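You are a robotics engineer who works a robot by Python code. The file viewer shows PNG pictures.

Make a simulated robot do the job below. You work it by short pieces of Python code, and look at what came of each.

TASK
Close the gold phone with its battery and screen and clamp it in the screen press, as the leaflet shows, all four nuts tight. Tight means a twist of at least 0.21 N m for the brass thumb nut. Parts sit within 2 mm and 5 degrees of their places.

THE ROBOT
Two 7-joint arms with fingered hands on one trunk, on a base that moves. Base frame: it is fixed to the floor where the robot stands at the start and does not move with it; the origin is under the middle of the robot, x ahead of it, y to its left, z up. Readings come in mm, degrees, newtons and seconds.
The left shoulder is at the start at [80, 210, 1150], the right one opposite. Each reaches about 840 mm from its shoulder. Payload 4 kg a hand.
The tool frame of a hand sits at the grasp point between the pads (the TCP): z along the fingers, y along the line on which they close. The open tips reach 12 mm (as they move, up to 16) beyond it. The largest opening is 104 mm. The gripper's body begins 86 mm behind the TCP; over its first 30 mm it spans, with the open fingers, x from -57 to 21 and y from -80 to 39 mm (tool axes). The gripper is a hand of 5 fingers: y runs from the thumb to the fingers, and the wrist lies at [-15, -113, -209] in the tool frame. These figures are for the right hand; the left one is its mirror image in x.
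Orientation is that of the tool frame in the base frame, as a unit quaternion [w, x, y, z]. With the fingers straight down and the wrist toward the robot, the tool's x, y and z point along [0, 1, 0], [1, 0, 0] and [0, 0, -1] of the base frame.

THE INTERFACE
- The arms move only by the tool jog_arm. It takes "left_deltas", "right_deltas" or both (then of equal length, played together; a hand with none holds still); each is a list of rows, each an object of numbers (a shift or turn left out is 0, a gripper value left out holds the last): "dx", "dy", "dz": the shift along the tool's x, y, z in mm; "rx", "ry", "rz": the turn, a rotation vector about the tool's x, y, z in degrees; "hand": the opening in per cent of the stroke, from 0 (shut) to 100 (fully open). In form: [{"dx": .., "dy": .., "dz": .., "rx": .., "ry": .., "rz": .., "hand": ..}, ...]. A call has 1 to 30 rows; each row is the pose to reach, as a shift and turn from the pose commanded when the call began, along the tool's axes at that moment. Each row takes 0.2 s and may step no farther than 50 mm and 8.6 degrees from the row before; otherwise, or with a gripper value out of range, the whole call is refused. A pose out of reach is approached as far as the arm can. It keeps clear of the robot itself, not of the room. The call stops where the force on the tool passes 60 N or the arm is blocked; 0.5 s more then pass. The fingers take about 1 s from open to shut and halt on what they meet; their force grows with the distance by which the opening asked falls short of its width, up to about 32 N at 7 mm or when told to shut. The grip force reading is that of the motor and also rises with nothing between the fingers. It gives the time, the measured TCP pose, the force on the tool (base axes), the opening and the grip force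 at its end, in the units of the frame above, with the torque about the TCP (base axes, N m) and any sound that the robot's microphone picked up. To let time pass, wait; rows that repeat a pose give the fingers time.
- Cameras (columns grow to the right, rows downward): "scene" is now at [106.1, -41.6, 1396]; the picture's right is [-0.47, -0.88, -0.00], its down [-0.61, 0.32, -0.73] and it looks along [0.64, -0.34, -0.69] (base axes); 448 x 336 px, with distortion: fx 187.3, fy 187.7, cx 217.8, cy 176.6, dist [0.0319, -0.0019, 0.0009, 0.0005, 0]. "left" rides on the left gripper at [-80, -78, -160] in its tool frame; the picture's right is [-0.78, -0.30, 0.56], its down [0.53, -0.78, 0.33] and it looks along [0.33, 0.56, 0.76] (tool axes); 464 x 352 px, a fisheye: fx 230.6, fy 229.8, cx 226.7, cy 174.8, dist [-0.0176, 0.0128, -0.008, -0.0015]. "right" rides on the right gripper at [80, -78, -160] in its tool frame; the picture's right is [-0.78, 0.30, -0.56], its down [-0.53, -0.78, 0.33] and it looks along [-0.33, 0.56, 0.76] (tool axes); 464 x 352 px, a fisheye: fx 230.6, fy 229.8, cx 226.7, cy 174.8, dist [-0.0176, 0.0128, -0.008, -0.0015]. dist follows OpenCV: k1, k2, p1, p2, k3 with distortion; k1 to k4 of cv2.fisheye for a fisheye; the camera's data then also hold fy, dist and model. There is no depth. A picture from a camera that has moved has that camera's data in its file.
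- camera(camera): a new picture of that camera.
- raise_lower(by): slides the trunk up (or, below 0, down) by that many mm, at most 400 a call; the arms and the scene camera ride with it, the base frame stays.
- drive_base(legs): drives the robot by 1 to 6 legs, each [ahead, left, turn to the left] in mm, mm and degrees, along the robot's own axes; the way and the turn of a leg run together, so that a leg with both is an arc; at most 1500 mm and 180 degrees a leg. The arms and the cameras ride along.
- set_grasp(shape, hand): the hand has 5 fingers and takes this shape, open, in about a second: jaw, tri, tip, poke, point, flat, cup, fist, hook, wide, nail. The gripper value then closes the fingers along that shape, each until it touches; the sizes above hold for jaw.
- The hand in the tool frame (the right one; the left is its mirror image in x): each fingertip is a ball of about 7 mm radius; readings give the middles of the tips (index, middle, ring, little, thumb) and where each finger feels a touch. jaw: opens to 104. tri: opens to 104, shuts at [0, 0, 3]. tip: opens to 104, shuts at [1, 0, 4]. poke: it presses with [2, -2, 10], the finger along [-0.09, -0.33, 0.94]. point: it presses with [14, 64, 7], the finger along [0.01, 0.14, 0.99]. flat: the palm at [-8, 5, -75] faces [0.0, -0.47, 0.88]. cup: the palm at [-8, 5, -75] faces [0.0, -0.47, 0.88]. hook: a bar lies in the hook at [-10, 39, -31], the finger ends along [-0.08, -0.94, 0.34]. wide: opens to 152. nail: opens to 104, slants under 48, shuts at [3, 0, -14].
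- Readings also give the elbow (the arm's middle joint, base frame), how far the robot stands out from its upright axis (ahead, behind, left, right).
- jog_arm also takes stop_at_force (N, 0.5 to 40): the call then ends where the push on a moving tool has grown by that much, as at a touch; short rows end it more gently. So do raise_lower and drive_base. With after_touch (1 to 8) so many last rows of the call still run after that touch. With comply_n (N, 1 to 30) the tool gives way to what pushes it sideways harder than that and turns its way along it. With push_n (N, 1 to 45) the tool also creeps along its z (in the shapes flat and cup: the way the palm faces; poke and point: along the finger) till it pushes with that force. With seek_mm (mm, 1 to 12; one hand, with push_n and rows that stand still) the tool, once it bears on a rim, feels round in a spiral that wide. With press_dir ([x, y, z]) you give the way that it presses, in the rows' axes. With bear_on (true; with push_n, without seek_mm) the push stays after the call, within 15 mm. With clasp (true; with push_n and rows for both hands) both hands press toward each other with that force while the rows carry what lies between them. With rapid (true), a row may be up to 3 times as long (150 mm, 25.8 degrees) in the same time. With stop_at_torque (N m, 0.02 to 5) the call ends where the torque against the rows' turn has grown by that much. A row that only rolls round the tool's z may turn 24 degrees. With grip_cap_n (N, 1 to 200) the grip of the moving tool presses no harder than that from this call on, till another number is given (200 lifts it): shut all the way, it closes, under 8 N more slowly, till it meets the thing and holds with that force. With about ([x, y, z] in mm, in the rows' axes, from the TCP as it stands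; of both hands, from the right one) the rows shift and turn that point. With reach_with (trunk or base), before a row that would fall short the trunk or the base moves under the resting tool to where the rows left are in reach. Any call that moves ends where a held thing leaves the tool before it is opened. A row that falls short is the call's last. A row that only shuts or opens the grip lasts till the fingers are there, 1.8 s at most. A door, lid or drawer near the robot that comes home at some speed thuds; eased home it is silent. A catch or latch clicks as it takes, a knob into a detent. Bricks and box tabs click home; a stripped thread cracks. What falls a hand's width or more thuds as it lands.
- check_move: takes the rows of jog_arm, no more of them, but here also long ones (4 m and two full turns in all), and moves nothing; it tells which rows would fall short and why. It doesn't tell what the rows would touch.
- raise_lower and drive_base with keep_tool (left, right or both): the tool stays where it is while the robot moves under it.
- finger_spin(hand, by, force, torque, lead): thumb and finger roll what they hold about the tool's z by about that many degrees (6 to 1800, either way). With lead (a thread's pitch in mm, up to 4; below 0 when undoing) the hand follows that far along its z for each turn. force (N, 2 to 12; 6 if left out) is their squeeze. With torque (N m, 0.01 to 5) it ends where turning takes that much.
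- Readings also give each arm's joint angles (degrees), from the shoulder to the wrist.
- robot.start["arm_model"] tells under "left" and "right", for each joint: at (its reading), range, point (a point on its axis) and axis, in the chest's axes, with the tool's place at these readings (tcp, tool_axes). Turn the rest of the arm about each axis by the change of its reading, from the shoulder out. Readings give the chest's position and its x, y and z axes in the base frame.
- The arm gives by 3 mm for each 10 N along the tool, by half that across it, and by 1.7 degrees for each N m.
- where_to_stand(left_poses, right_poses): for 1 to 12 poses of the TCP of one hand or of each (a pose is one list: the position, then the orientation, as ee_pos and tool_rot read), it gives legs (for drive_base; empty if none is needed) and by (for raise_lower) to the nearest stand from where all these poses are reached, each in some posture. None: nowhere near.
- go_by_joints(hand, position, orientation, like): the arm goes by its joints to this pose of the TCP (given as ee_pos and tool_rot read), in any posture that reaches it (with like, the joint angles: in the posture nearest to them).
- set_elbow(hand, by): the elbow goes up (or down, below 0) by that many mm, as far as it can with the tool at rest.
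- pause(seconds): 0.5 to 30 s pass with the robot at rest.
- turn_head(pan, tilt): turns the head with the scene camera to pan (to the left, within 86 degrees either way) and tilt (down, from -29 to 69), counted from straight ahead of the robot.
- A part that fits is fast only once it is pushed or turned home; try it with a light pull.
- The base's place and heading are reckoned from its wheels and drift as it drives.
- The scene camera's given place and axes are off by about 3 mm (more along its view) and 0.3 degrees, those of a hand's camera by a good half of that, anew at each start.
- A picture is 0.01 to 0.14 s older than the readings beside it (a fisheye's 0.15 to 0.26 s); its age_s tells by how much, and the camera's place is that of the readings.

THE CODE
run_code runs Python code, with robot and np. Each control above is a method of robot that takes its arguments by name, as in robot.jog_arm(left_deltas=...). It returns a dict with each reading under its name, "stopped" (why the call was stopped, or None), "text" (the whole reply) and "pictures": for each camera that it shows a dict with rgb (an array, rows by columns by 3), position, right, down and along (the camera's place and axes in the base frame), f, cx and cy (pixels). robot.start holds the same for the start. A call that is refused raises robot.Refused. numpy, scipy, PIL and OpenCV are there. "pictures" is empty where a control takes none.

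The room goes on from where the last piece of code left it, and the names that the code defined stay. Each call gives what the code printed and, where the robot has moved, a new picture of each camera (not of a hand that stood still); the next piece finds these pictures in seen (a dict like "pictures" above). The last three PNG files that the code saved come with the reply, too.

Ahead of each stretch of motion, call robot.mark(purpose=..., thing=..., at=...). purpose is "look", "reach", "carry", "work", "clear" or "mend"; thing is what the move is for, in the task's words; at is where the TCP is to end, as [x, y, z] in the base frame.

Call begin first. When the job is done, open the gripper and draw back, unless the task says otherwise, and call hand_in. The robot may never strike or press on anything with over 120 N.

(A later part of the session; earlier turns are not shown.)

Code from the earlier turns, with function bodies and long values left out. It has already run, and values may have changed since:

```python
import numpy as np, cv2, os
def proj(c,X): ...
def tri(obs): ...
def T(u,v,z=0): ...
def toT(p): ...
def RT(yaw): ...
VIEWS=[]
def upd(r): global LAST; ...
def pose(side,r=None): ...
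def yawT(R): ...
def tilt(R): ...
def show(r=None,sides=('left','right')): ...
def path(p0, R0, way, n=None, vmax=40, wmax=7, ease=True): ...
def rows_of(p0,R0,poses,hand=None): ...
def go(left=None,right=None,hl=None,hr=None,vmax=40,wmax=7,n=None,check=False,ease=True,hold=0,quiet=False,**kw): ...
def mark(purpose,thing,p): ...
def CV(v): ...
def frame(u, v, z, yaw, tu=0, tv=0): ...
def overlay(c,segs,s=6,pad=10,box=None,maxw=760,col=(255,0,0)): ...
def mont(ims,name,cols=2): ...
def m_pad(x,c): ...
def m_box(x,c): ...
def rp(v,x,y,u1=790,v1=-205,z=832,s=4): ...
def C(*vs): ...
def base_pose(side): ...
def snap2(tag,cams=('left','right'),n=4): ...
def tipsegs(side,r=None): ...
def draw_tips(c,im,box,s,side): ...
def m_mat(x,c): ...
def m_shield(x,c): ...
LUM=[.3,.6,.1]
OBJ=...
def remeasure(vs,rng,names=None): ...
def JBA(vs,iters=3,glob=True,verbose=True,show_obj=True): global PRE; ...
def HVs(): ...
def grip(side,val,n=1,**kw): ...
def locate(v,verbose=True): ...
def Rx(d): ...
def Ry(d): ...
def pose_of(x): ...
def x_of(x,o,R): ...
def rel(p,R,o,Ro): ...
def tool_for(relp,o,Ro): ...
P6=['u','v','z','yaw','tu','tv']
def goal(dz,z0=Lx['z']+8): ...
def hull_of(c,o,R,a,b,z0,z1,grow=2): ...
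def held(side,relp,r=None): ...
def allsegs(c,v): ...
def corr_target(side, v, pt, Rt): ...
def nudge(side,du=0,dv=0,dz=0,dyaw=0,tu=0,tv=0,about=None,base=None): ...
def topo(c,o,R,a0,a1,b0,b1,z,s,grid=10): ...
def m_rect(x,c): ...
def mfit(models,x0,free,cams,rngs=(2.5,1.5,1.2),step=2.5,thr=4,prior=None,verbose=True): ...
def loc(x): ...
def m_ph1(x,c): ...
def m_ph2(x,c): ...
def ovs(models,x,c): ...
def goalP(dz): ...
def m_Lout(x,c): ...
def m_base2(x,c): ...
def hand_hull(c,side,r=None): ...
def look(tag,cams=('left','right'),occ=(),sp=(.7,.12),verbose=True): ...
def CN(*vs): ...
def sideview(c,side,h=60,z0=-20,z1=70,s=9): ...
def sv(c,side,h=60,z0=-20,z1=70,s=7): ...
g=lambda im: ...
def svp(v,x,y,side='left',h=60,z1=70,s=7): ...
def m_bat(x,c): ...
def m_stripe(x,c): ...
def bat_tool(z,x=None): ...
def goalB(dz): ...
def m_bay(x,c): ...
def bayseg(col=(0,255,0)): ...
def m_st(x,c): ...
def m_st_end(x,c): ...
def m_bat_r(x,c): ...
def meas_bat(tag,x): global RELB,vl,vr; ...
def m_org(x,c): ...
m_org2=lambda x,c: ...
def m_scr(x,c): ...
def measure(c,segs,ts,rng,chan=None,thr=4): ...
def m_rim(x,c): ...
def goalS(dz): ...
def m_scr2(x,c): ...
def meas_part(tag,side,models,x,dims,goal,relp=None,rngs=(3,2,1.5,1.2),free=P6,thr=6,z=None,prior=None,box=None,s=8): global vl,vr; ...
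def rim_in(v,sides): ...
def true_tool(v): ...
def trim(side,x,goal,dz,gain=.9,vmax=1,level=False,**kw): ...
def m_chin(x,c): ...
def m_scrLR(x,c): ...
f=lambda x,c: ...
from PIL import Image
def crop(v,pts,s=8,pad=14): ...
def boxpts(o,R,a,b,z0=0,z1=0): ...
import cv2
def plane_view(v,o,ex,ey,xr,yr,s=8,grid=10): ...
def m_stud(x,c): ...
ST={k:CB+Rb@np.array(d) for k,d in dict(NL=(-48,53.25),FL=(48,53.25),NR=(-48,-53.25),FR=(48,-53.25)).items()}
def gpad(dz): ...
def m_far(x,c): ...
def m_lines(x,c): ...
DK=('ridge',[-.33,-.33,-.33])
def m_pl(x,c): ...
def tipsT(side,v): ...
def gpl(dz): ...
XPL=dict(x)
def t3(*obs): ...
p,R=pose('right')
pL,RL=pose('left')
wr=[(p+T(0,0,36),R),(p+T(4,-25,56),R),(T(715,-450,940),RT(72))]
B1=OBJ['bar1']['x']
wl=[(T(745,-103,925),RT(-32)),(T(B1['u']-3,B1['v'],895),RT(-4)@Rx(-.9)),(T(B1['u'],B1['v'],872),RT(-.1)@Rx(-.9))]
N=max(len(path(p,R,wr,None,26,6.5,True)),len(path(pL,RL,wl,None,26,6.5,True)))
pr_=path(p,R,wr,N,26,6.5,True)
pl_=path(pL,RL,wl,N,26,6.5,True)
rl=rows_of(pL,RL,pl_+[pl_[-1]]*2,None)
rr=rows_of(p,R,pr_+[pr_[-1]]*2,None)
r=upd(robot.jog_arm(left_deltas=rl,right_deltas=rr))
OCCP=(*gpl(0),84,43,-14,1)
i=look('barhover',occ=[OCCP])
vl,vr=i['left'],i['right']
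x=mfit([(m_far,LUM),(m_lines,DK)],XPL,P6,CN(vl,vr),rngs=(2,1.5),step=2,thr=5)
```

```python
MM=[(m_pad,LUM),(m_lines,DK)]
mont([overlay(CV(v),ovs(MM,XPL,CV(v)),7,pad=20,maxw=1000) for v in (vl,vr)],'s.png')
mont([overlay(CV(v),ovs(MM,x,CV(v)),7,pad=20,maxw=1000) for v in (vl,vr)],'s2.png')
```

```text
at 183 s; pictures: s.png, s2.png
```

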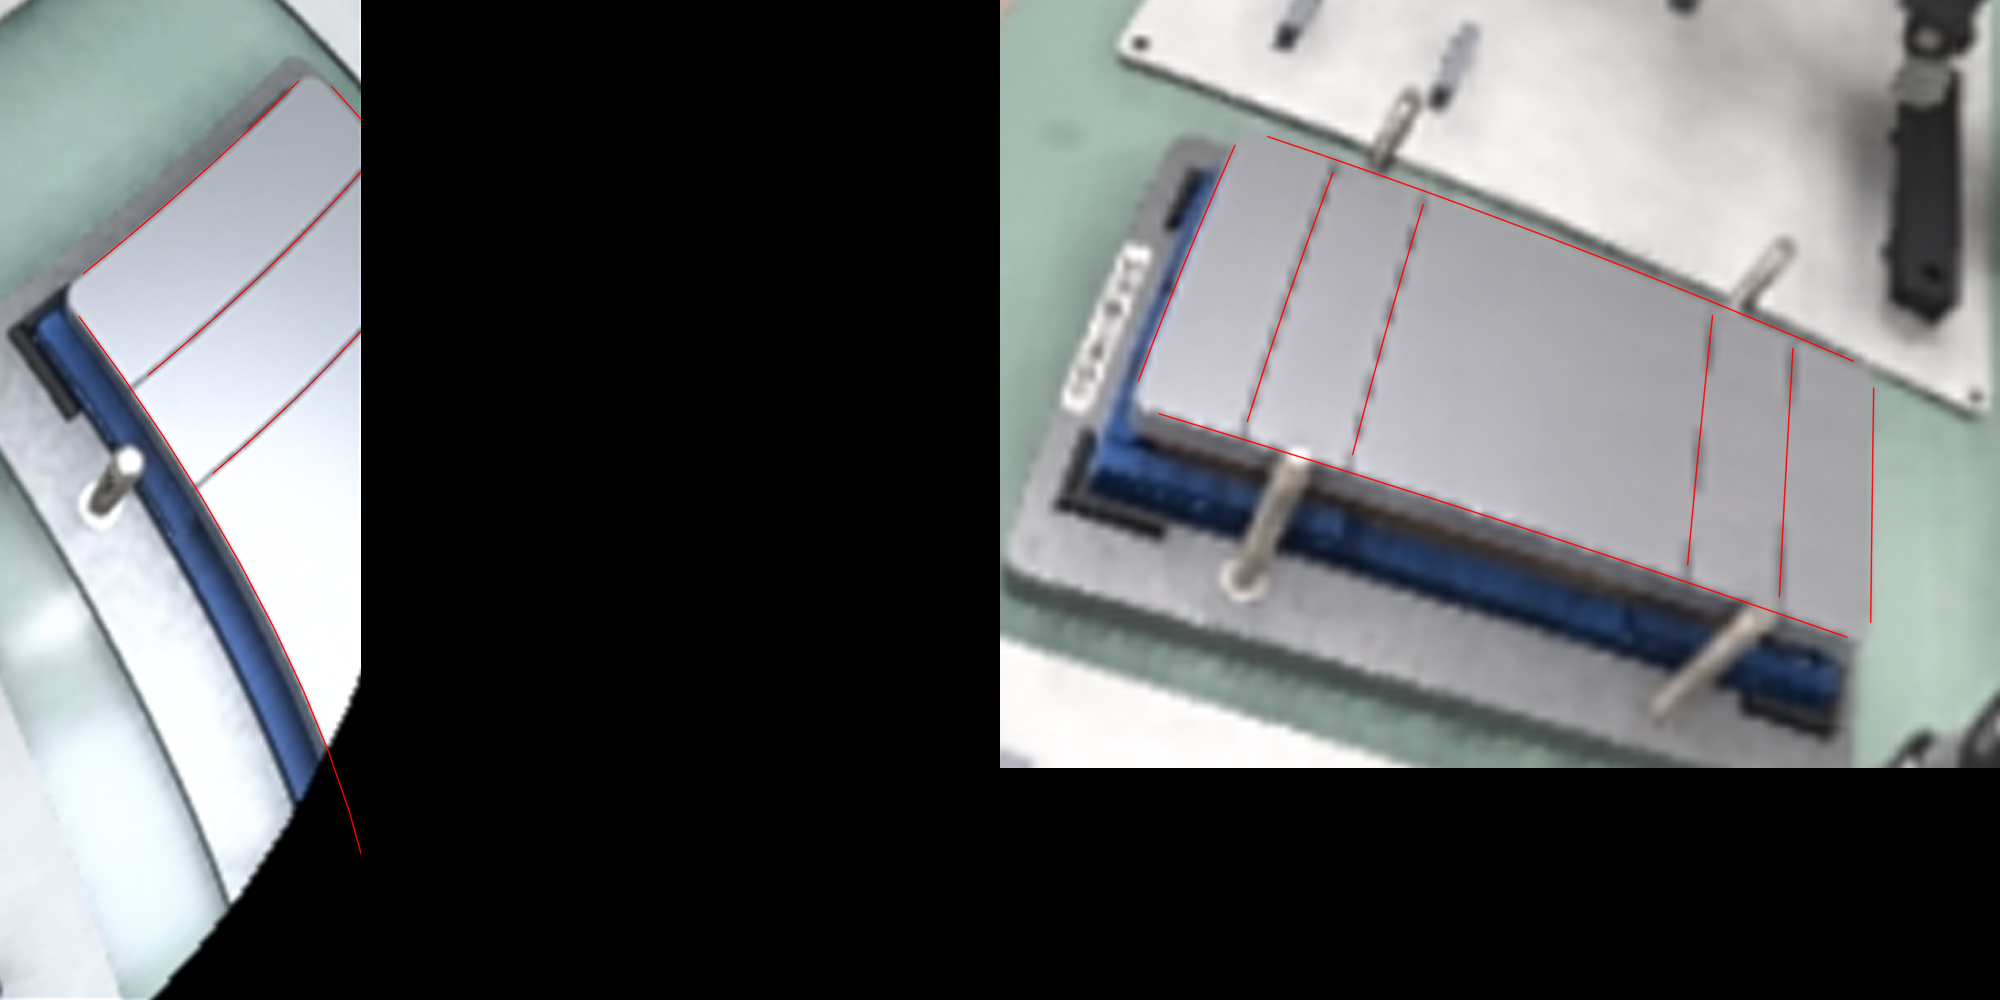

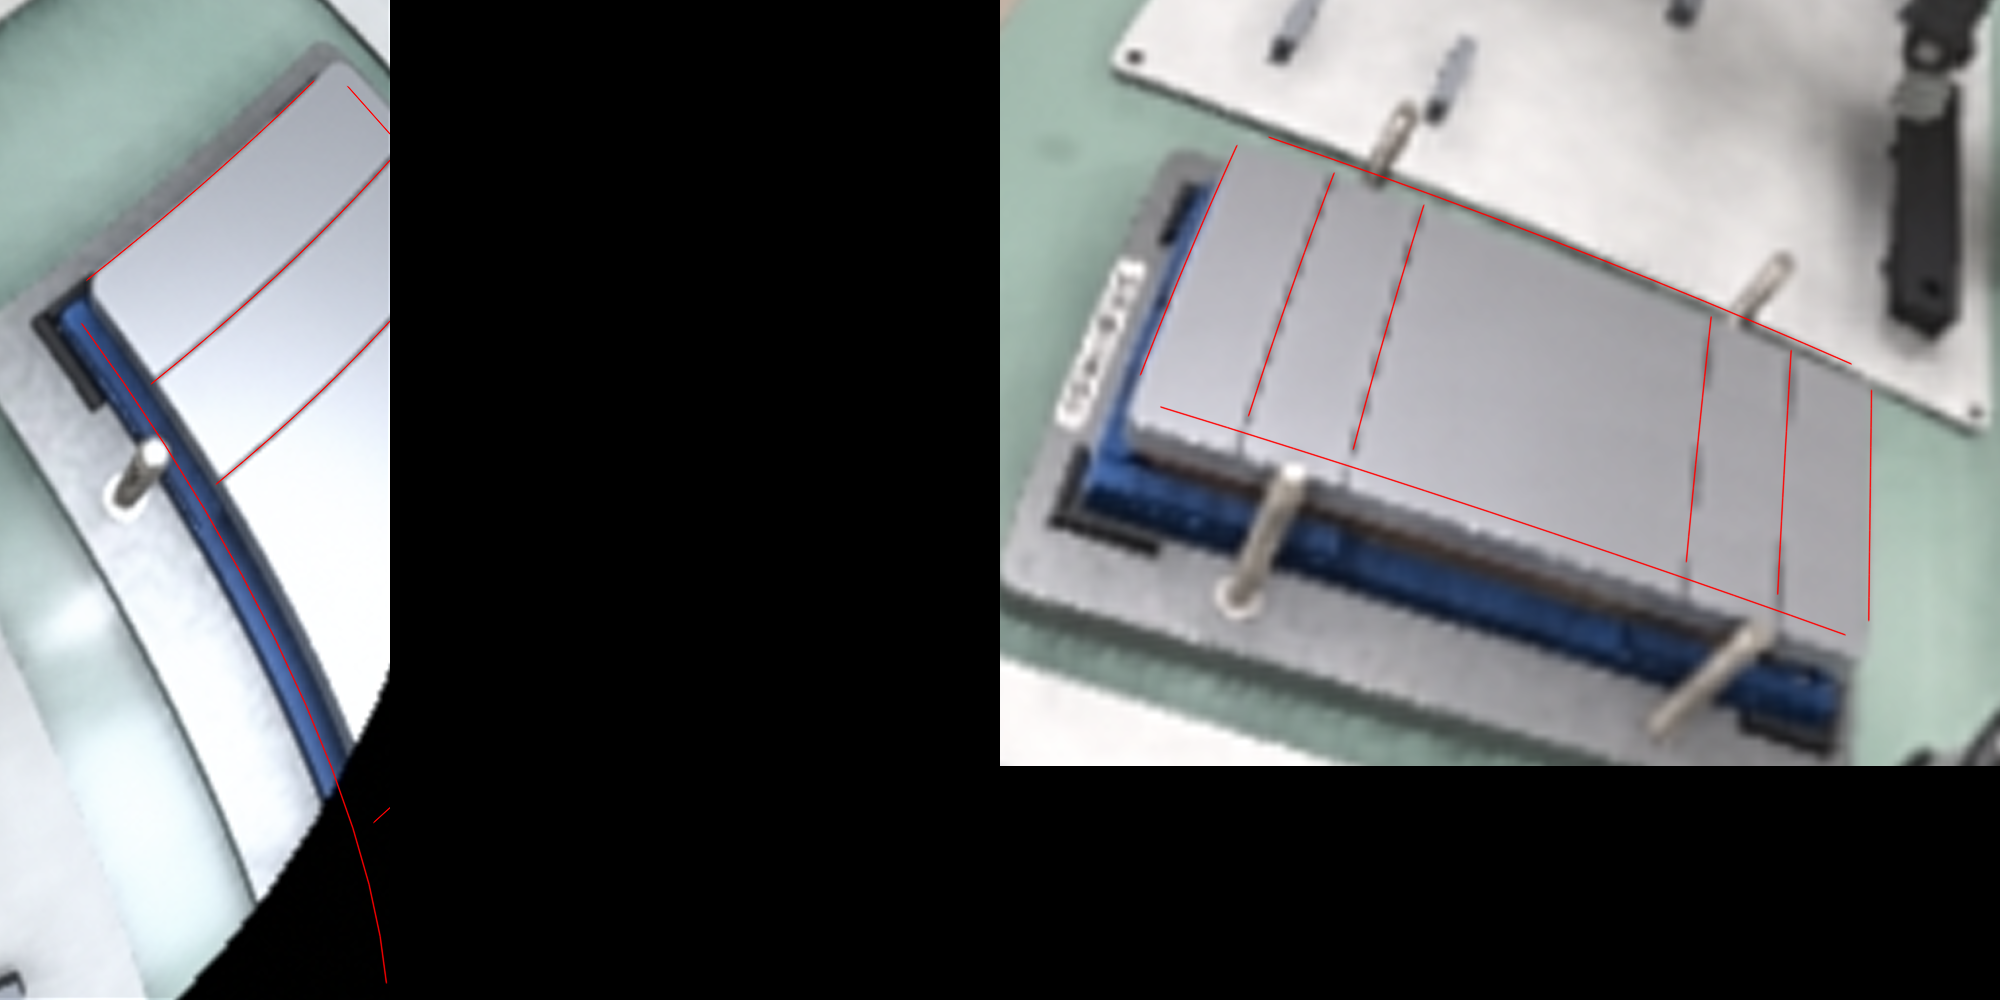

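```python
XPL=mfit(MM,XPL,P6,CN(vl,vr),rngs=(1.3,1.2),step=2,thr=5)
print({k:(list(OBJ[k].keys())) for k in ('bar1','base')},OBJ['bar1'])
b1=mfit([(m_box,LUM)],B1,['u','v','z','yaw','a','b','h'],CN(124,125,122,99,98,101,113),rngs=(2,1.5),step=2,thr=6)
o,R=pose_of(b1)
ims=[g(topo(CV(v),o,R,-70,-35,-17,17,0,14),.45) if False else np.clip(255*(topo(CV(v),o,R,-70,-35,-17,17,0,14)/110.),0,255).astype(np.uint8) for v in (124,122,125)]
Image.fromarray(np.concatenate(ims,1)).save('s.png')
```

```text
{'u': 677.05, 'v': -278.56, 'z': 863.71, 'yaw': 2.32, 'tu': 0.96, 'tv': 0.15} [(85, 0.07), (58, 0.14), (107, 0.13), (61, 0.13)]
{'bar1': ['m', 'x', 'f', 'ch', 'v0', 'v1'], 'base': ['m', 'x', 'f', 'ch', 'v0', 'v1', 'step', 'thr']} {'m': <function m_box at 0x7f85b49e2160>, 'x': {'u': 787.8894101105686, 'v': -108.09806399904635, 'z': 843.4015854837904, 'yaw': 89.88122588911901, 'a': 62.55936182738656, 'b': 9.577587552079523, 'h': 10.013154338935223}, 'f': ['u', 'v', 'z', 'yaw', 'a', 'b', 'h'], 'ch': [0.3, 0.6, 0.1], 'v0': 0, 'v1': 1000000}
{'u': 787.81, 'v': -108.29, 'z': 843.06, 'yaw': 89.95, 'a': 62.57, 'b': 10.0, 'h': 9.12} [(76, 0.07), (25, 0.15), (4, 0.31), (35, 0.18), (5, 0.23), (22, 0.21), (24, 0.16)]
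at 183 s; pictures: s.png
```

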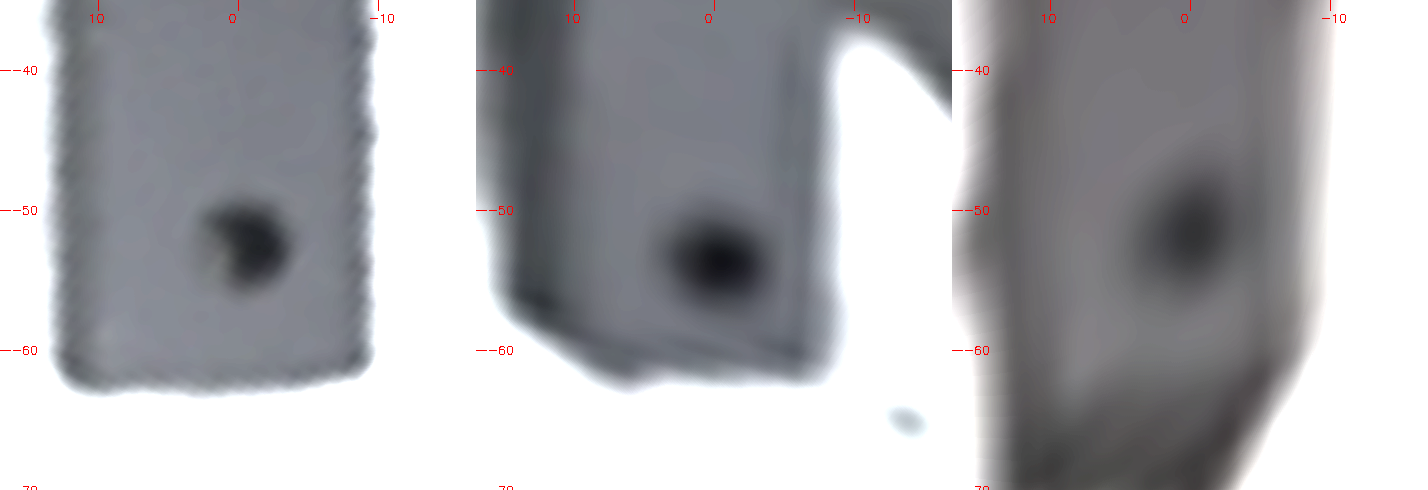

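```python
OBJ['bar1']['x'].update({k:b1[k] for k in ('u','v','yaw')})
pt,Rt=corr_target('left',vl,T(b1['u']+.5,b1['v']-.2,843.4),RT(b1['yaw']-90)@Rx(-.9))
r=go(left=[(pt+T(0,0,12),Rt),(pt,Rt)],vmax=7,hold=2,stop_at_force=6)
i=look('bardown',cams=('left',),occ=[OCCP]); vl=i['left']
print(tipsT('left',vl))
OBJ['bar1']['v1']=len(VIEWS)-1
```

```text
t 184.8 stopped None {}
  left T [ 788.3 -109.4  843.4] yaw -0.00 tilt [1.23, -0.14] F [0.1 0.3 0.4] M [-0.01, 0.0, -0.03] gap 30.6 grip 0.1 q [11.8, 31.0, -25.9, 72.9, 4.4, -63.7, 14.6]
126 left bardown dT [0.28, 0.07, 0.44] [-0.1, -0.06, 0.05] sd [0.34, 0.28, 0.35] 116 0.13
(array([ 789.5, -108.7,  843.2]), [array([ 812.8, -117.9,  839.1]), array([812.4, -98.8, 840. ]), array([ 765.2, -108.5,  840. ])], None)
at 185 s; pictures: scene, left
```

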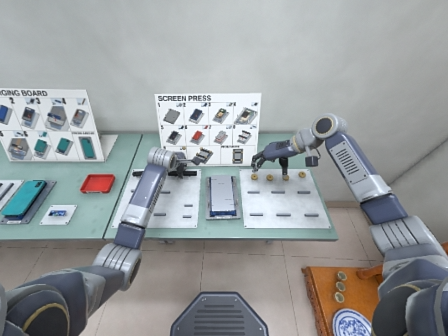

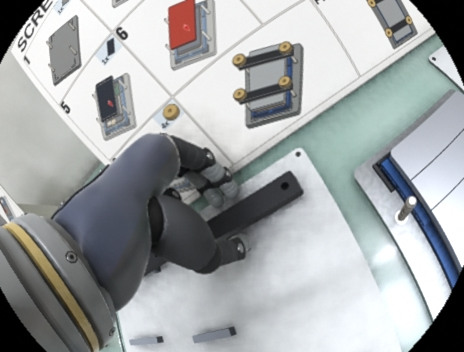

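```python
r=upd(robot.jog_arm(left_deltas=[{'hand':22,'dy':-.8,'dz':.4},{'hand':17,'dy':-.8,'dz':.4},{'hand':0,'dy':-.8,'dz':.4}],grip_cap_n=12)); show(r,('left',)); print(r['left_fingertips'],r.get('left_touch'))
assert r['left_grasp_force']>9 and r['left_finger_gap']>12
p,R=pose('left')
mark('carry','black bar',T(724.4,-277.4,874))
r=go(left=[(p+T(0,0,22),R)],vmax=5.5,hold=2)
print(r['left_fingertips'],r.get('left_touch'))
i=look('barlift',occ=[OCCP,(*frame(788,-108,865,90),65,12,-10,0)]); vl,vr=i['left'],i['right']
def m_hole(x,c,ends=(-1,1)):
    o,R=pose_of(x); out=[]
    for e in ends:
        a=np.linspace(0,2*np.pi,11); P=[o+R@np.array([e*x['hh']+x['hr']*np.cos(t),x['hr']*np.sin(t),0]) for t in a]
        out+=list(zip(P[:-1],P[1:]))
    return out
x0=dict(b1); x0.update(z=b1['z']+22,tu=0,tv=0,hh=53,hr=3.7,a=62.8,b=10,h=9.6,r=3)
x=mfit([(m_box,LUM)],x0,P6,CN(vl,vr),rngs=(3,2,1.5),step=1.5,thr=6,prior=dict(tv=(0,1.5),tu=(0,2)))
relp=rel(*true_tool(vl),*pose_of(x)); print(relp)
def bright(im,k=110): return np.clip(255*(im/255.)**.55,0,255).astype(np.uint8)
mont([bright(overlay(CV(v),ovs([(m_box,0),(m_hole,0)],x,CV(v)),8,pad=14,maxw=1000)) for v in (vl,vr)],'s.png')
```

```text
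t 186.9 stopped None {}
  left T [ 787.7 -108.5  843.9] yaw -0.00 tilt [1.23, -0.14] F [1.2 0.4 0.2] M [0.03, -0.01, 0.03] gap 17.6 grip 12.1 q [11.8, 30.8, -25.9, 73.2, 4.3, -63.7, 14.6]
[[-7.9, 15.1, 3.6], [8.8, 16.5, 3.0], [25.0, -7.0, -62.2], [35.2, -7.3, -69.1], [-0.3, -13.8, 2.8]] [[-8.0, 11.0, 3.7], [8.7, 11.5, 2.8], None, None, [0.1, -9.2, 2.9]]
t 188.6 stopped None {}
  left T [ 787.1 -109.4  864.4] yaw -0.00 tilt [1.25, -0.3] F [ 0.8  0.2 -1. ] M [0.0, 0.01, 0.01] gap 17.5 grip 11.8 q [11.7, 32.1, -25.5, 75.6, 4.8, -67.4, 14.4]
[[-7.9, 15.1, 3.6], [8.8, 16.5, 3.0], [25.0, -5.2, -65.3], [36.6, -5.7, -70.0], [-0.3, -13.8, 2.8]] [[-7.9, 10.9, 3.4], [9.1, 11.4, 2.7], None, None, [0.4, -9.3, 2.6]]
127 left barlift dT [-0.25, 0.84, -0.18] [0.03, 0.0, 0.02] sd [0.39, 0.34, 0.47] 86 0.07
128 right barlift dT [-0.18, -0.22, 0.37] [-0.07, 0.06, -0.05] sd [0.41, 0.26, 0.27] 177 0.09
{'u': 790.65, 'v': -107.34, 'z': 862.83, 'yaw': 89.11, 'tu': -0.04, 'tv': 2.41} [(97, 0.09), (13, 0.07)]
(array([1. , 2.2, 2.9]), array([[ 1.,  0.,  0.],
       [ 0., -1.,  0.],
       [ 0., -0., -1.]]))
at 189 s; pictures: scene, left, s.png
```

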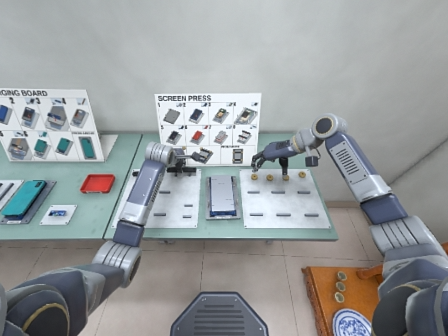

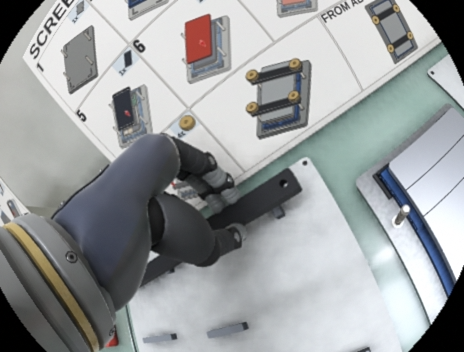

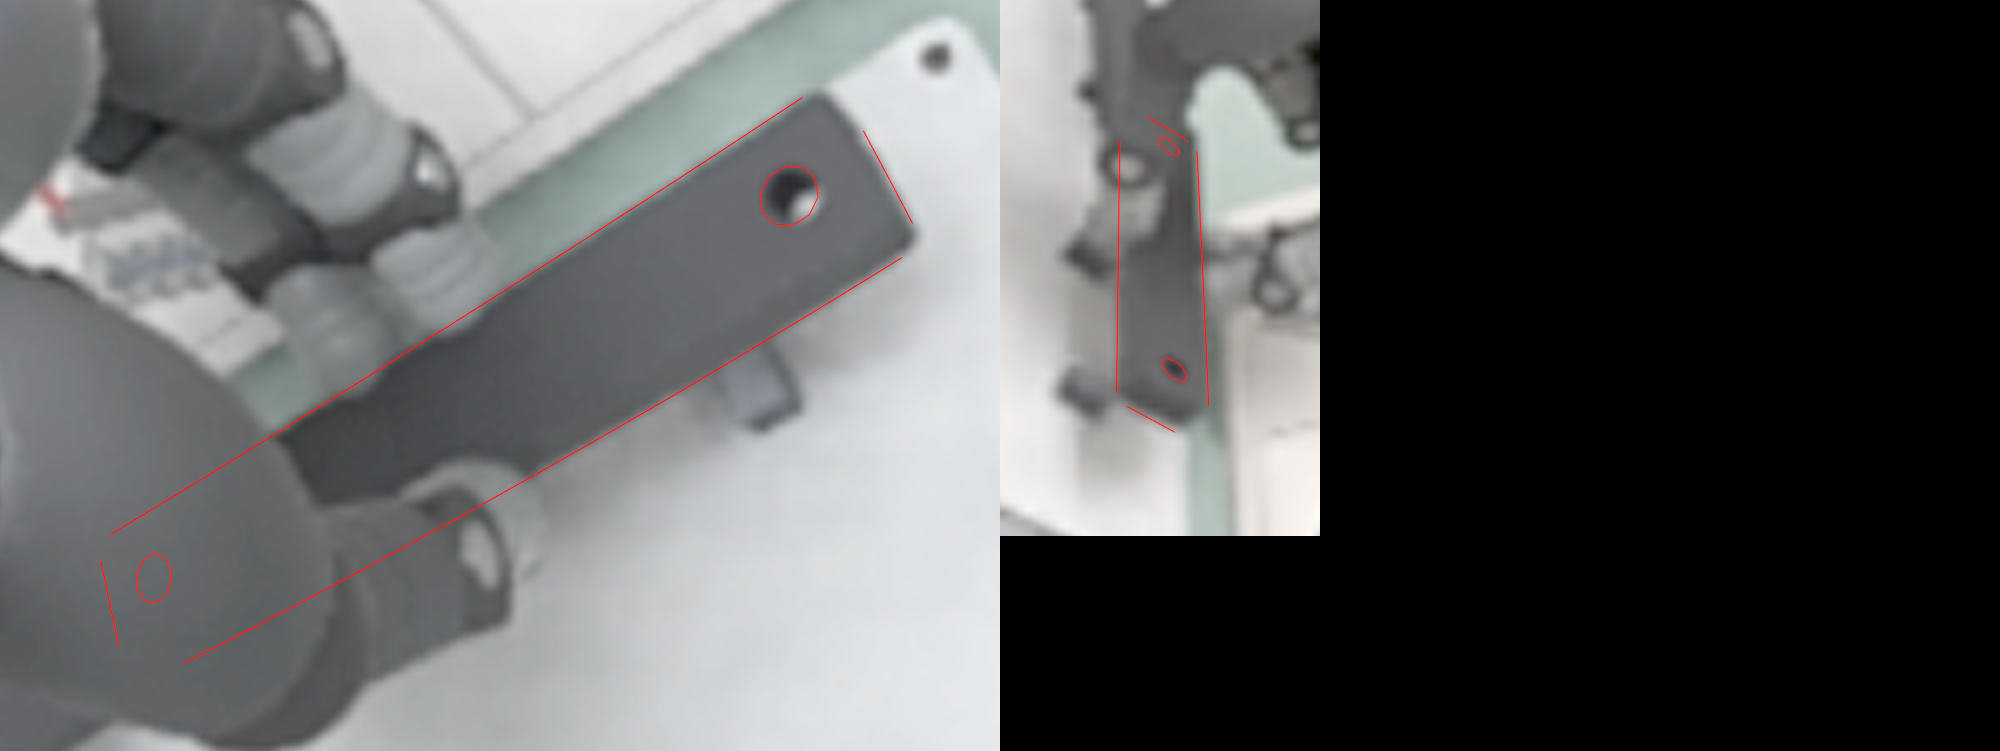

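```python
x0=dict(x); x0.update(z=865,u=789.3,v=-108.3,tv=0,tu=0)
x=mfit([(m_box,LUM)],x0,P6,CN(vl,vr),rngs=(3,2,1.5),step=1.5,thr=6,prior=dict(tv=(0,1),tu=(0,1),z=(865.2,.15)))
relp=rel(*true_tool(vl),*pose_of(x)); print(relp)
GF=(*((ST['FL']+ST['FR'])/2),92.4); GN=(*((ST['NL']+ST['NR'])/2),92.4); print(GF,GN)
def gbar(G,z): return frame(G[0],G[1],z,G[2])
t2=tool_for(relp,*gbar(GF,896.5)); print(toT(t2[0]),yawT(t2[1]),tilt(t2[1]))
p,R=pose('left')
w=[(T(775,-135,900),R),(t2[0]+T(8,40,14),t2[1]),(t2[0]+T(0,2,8),t2[1]),t2]
ps=path(p,R,w,None,22,7,True); print(len(ps)); print(np.round([toT(a[0]) for a in ps],0).tolist())
print(go(left=w,vmax=22,check=True))
r=go(left=w,vmax=22,hold=3)
o,Ro=held('left',relp)
i=look('barover',occ=[OCCP,(o,Ro,66,13,-11,1)]); vl,vr=i['left'],i['right']
Image.fromarray(CV(vl)['rgb']).resize((1392,1056),Image.LANCZOS).save('a.png')
Image.fromarray(CV(vr)['rgb']).resize((1392,1056),Image.LANCZOS).save('b.png')
```

```text
{'u': 789.43, 'v': -107.62, 'z': 865.19, 'yaw': 90.36, 'tu': 0.03, 'tv': 0.02} [(96, 0.1), (12, 0.16)]
(array([0.7, 1.1, 0.5]), array([[ 1., -0., -0.],
       [-0., -1.,  0.],
       [-0., -0., -1.]]))
(np.float64(724.4078958447452), np.float64(-277.3899686209984), 92.4) (np.float64(628.4921041552549), np.float64(-281.41003137900157), 92.4)
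[ 723.4 -278.1  897. ] 2.031067437509963 [ 1.3 -0.2]
12
[[785.0, -113.0, 870.0], [781.0, -123.0, 883.0], [776.0, -134.0, 898.0], [768.0, -152.0, 902.0], [760.0, -170.0, 904.0], [752.0, -189.0, 906.0], [744.0, -207.0, 908.0], [736.0, -226.0, 910.0], [730.0, -245.0, 910.0], [726.0, -265.0, 907.0], [723.0, -277.0, 903.0], [723.0, -278.0, 897.0]]
every row is in reach
left fingertips at the last pose, as now bent (base frame): [[681.0, -405.0, 894.0], [684.0, -388.0, 895.0], [664.0, -369.0, 962.0], [664.0, -357.0, 967.0], [653.0, -393.0, 894.0]]
t 191.7 stopped None {}
  left T [ 724.  -277.3  898.3] yaw 1.95 tilt [1.22, 0.04] F [-0.2 -0.4 -0.3] M [-0.01, 0.02, -0.01] gap 17.7 grip 12.7 q [-9.0, 34.4, -32.6, 81.2, -7.5, -81.9, 42.4]
129 left barover dT [-0.61, 0.13, 0.15] [0.06, 0.08, 0.07] sd [0.45, 0.39, 0.35] 99 0.11
130 right barover dT [-0.2, -0.25, 0.46] [-0.07, 0.06, -0.06] sd [0.43, 0.43, 0.27] 164 0.09
at 192 s; pictures: scene, left, a.png, b.png
```

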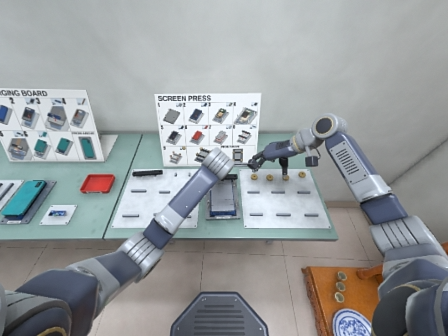

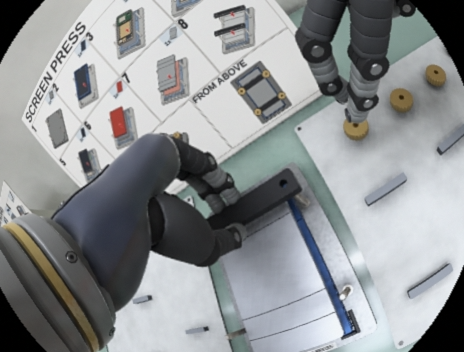

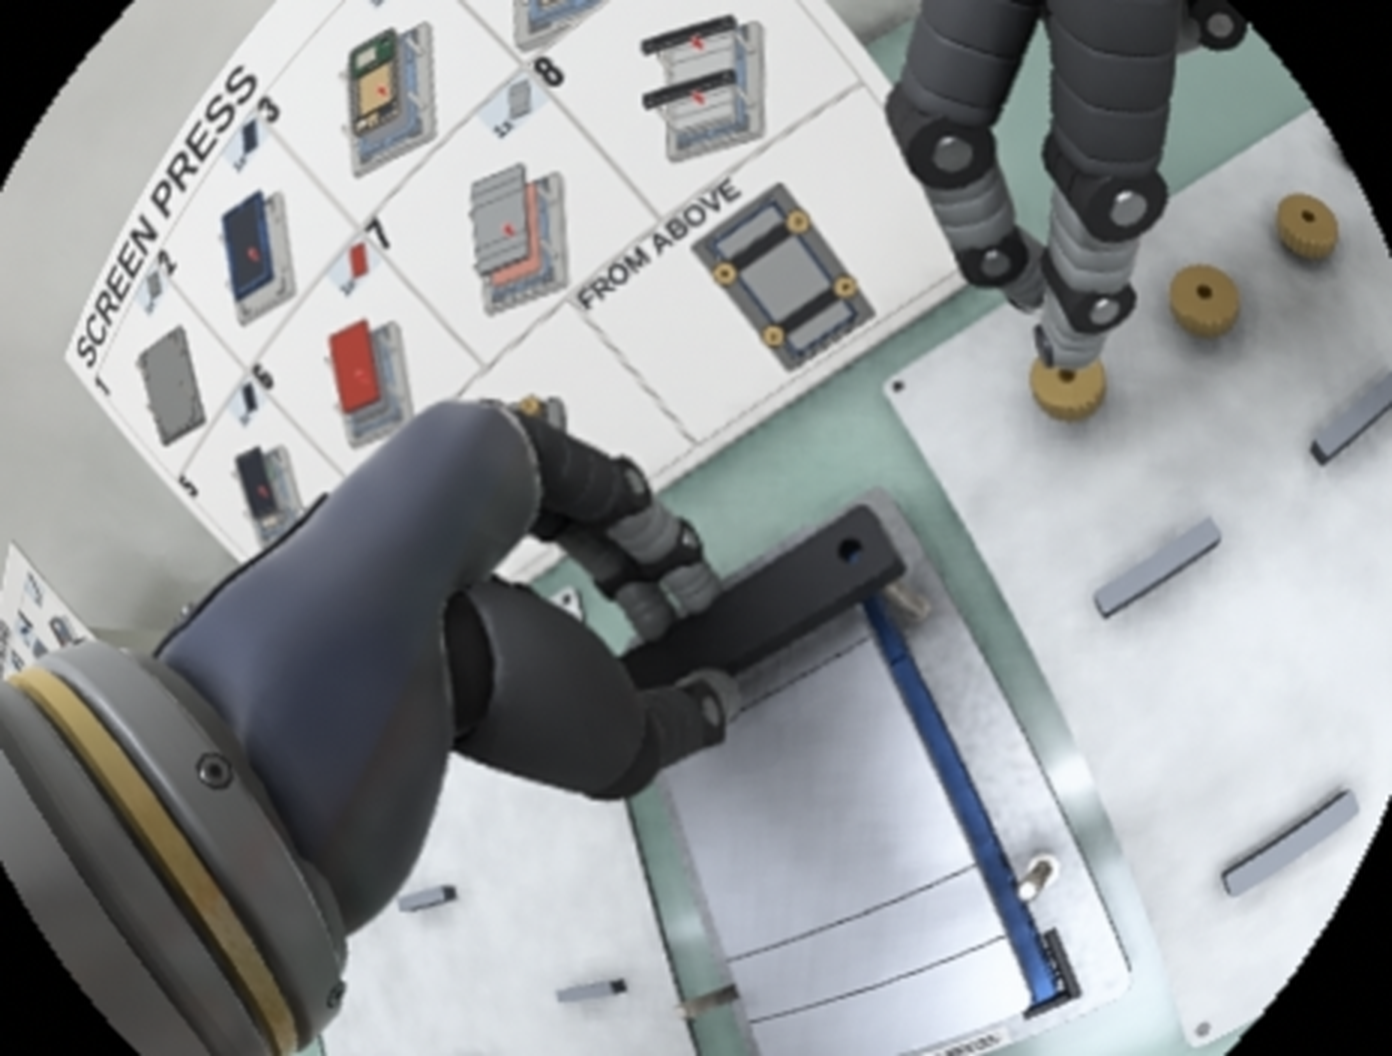

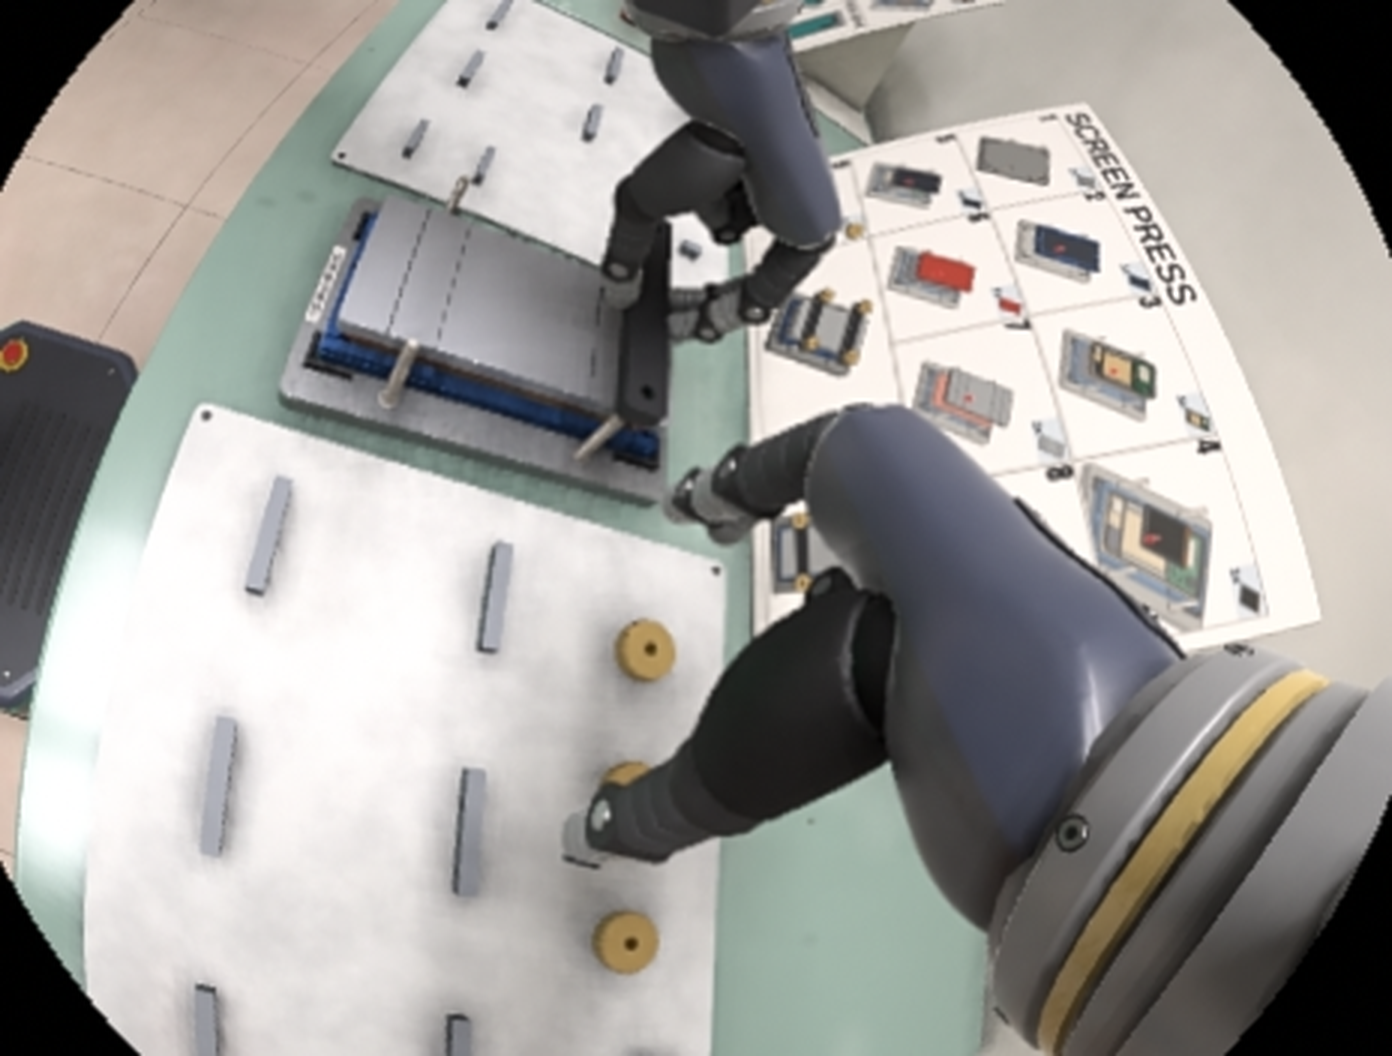

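```python
OBJ['plate']=dict(m=lambda x,c:m_pad(x,c),x=dict(XPL),f=[],ch=LUM,v0=124,v1=1000000,step=3,thr=8)
XPL=mfit(MM,dict(XPL,tu=0,tv=0),P6,CN(124,125,126,127,128,129,130),rngs=(1.3,1.2),step=2,thr=5)
def m_studs(x,c,keys=('NL','FL','NR','FR'),z0=840,z1=879):
    out=[]
    for k in keys: out+=m_stud(dict(u=ST[k][0],v=ST[k][1],r=3,z0=z0,z1=z1),c)
    return out
p,R=true_tool(vl); x0=x_of(x,p+R@relp[0],R@relp[1]); print(x0)
BM=[(m_box,LUM),(lambda x,c:m_hole(x,c,(-1,)),LUM)]
x=mfit(BM,x0,P6,CN(vl,vr),rngs=(2.5,1.5,1.2),step=1.5,thr=4,prior=dict(tv=(x0['tv'],1),tu=(x0['tu'],1)))
mont([bright(overlay(CV(v),ovs([(m_box,0),(m_hole,0),(lambda x,c:m_studs(x,c,('FR',)),0)],x,CV(v)),10,pad=10,maxw=1100)) for v in (vl,vr)],'s.png')
```

```text
{'u': 677.1, 'v': -279.03, 'z': 863.31, 'yaw': 2.42, 'tu': -0.32, 'tv': -0.1} [(84, 0.11), (58, 0.17), (103, 0.15), (61, 0.13), (80, 0.19), (41, 0.69), (83, 0.15), (53, 0.07), (101, 0.16), (54, 0.17), (121, 0.25), (109, 0.1), (84, 0.17), (50, 0.14)]
{'u': np.float64(725.2421863674639), 'v': np.float64(-277.6408441224151), 'z': np.float64(897.3985336717657), 'yaw': np.float64(92.12879854923882), 'a': 62.8, 'b': 10, 'h': 9.6, 'tu': np.float64(0.012199197997841487), 'tv': np.float64(-0.23574996207631208), 'hh': 53, 'hr': 3.7, 'r': 3}
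{'u': 725.56, 'v': -277.37, 'z': 896.76, 'yaw': 92.01, 'tu': 0.0, 'tv': 0.06} [(95, 0.09), (16, 0.62), (37, 0.26), (20, 0.68)]
at 192 s; pictures: none, as the robot has not moved
```

```python
OBJ['plate']['x'].update(XPL)
def ovcrop(v,segs,pts,s=12,pad=10,gam=.55):
    c=CV(v); q=proj(c,np.array(pts)); a=np.maximum(q.min(0)-pad,0).astype(int); b=(q.max(0)+pad).astype(int)
    im=np.asarray(c['rgb'])[a[1]:b[1],a[0]:b[0]].astype(np.uint8)
    s=min(s,990//im.shape[1],990//im.shape[0])
    im=cv2.resize(im,None,fx=s,fy=s,interpolation=cv2.INTER_CUBIC); im=np.clip(255*(im/255.)**gam,0,255).astype(np.uint8).copy()
    for sg in segs:
        P=sg[0]+np.linspace(0,1,8)[:,None]*(sg[1]-sg[0]); uv=(proj(c,P)-a+.5)*s-.5
        cv2.polylines(im,[np.round(uv*16).astype(np.int32)],False,(255,0,0),1,cv2.LINE_AA,4)
    return im
def barview(x,keys,name='s.png'):
    o,R=pose_of(x); ims=[]
    for v in (vl,vr):
        c=CV(v); segs=m_box(x,c)+m_hole(x,c)+m_studs(x,c,keys)
        pts=boxpts(o,R,64,11,-10,0) if v==vr else [o+R@np.array([a,b,0]) for a in(-64,-5) for b in (-11,11)]
        ims.append(ovcrop(v,segs,pts+[T(*ST[keys[-1]],836)],s=10))
    mont(ims,name)
barview(x,('FL','FR'))
```

```text
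at 192 s; pictures: s.png
```

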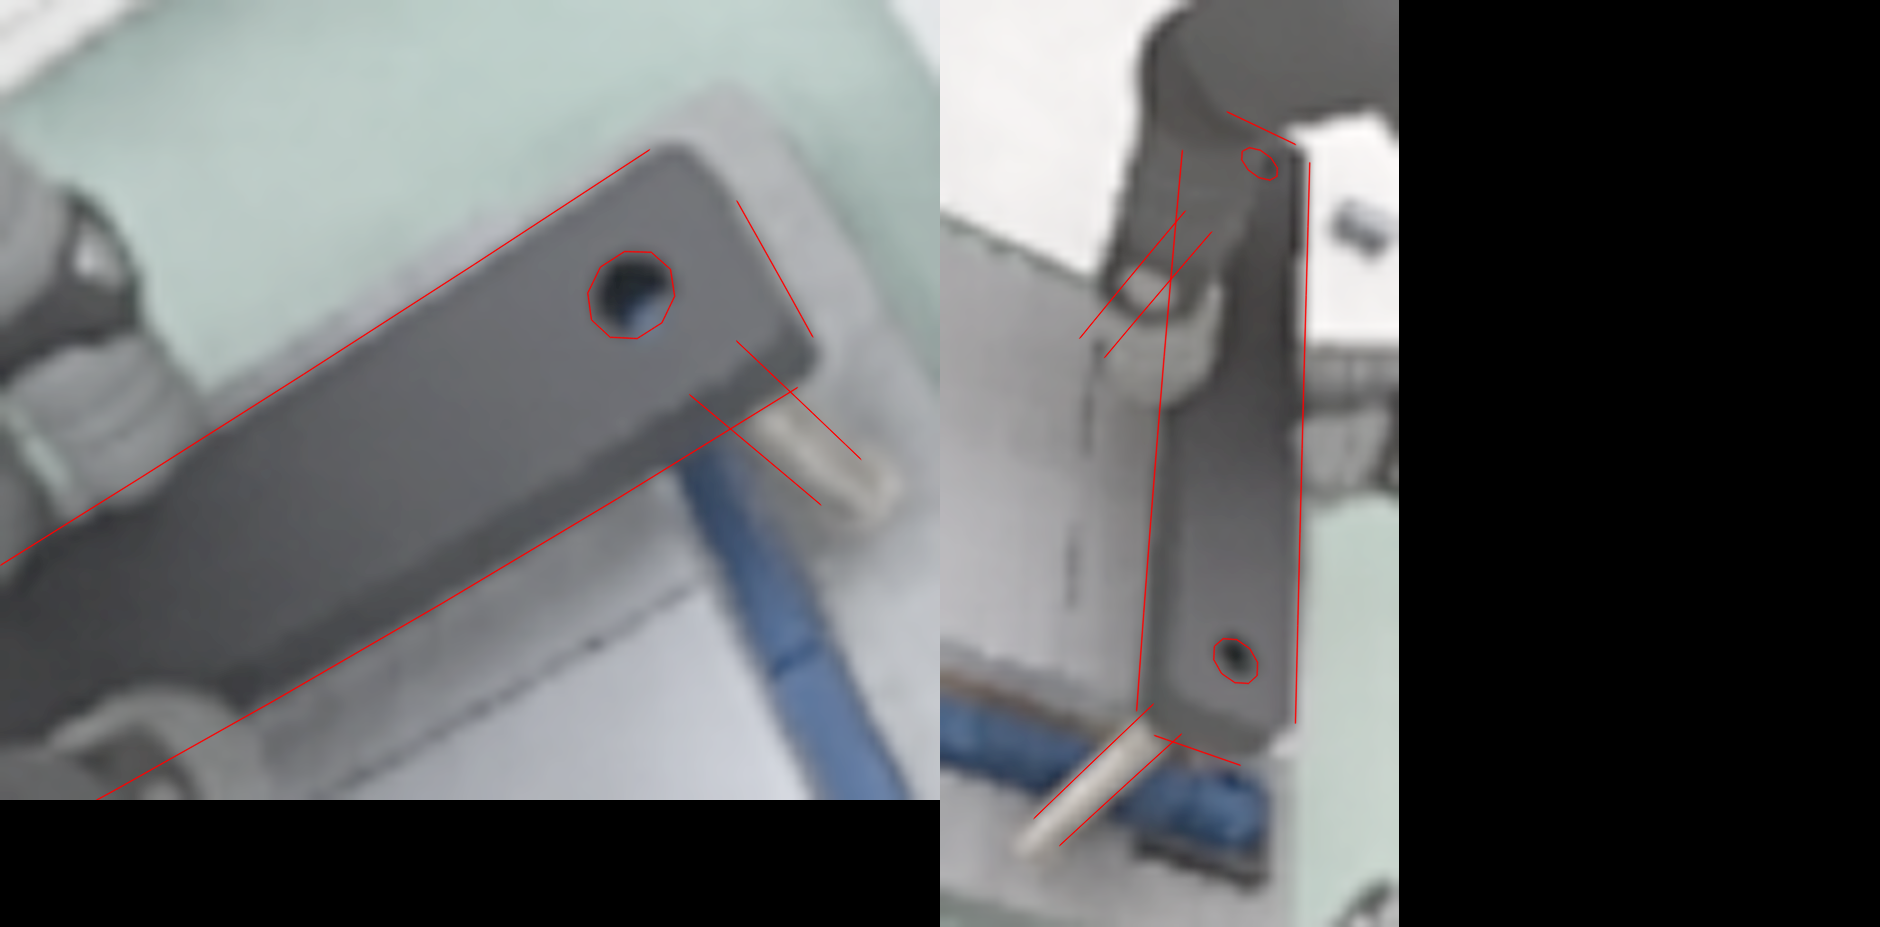

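```python
ims=[]
for v,k in ((124,'FL'),(126,'FL'),(129,'NR'),(130,'NR'),(96,'NL'),(109,'NR'),(123,'NR'),(113,'NR'),(101,'NR'),(101,'FR')):
    c=CV(v); a=np.linspace(0,2*np.pi,17)
    segs=[]
    for z in (880,):
        P=[T(ST[k][0]+3*np.cos(t),ST[k][1]+3*np.sin(t),z) for t in a]; segs+=list(zip(P[:-1],P[1:]))
    segs+=m_studs(0,c,(k,),860,880)
    ims.append(cv2.resize(ovcrop(v,segs,[T(*ST[k],879)],s=18,pad=11,gam=1),(396,396)))
Image.fromarray(np.concatenate([np.concatenate(ims[:5],1),np.concatenate(ims[5:],1)],0)).save('s.png')
x=mfit(BM,x0,P6,CN(vl,vr),rngs=(2.5,1.5,1.2),step=1.5,thr=4,prior=dict(tv=(x0['tv'],.5),tu=(x0['tu'],.5),z=(897.3,.15)))
```

```text
{'u': 725.31, 'v': -277.45, 'z': 897.29, 'yaw': 92.13, 'tu': 0.02, 'tv': -0.24} [(93, 0.1), (16, 0.62), (37, 0.28), (20, 0.68)]
at 192 s; pictures: s.png
```

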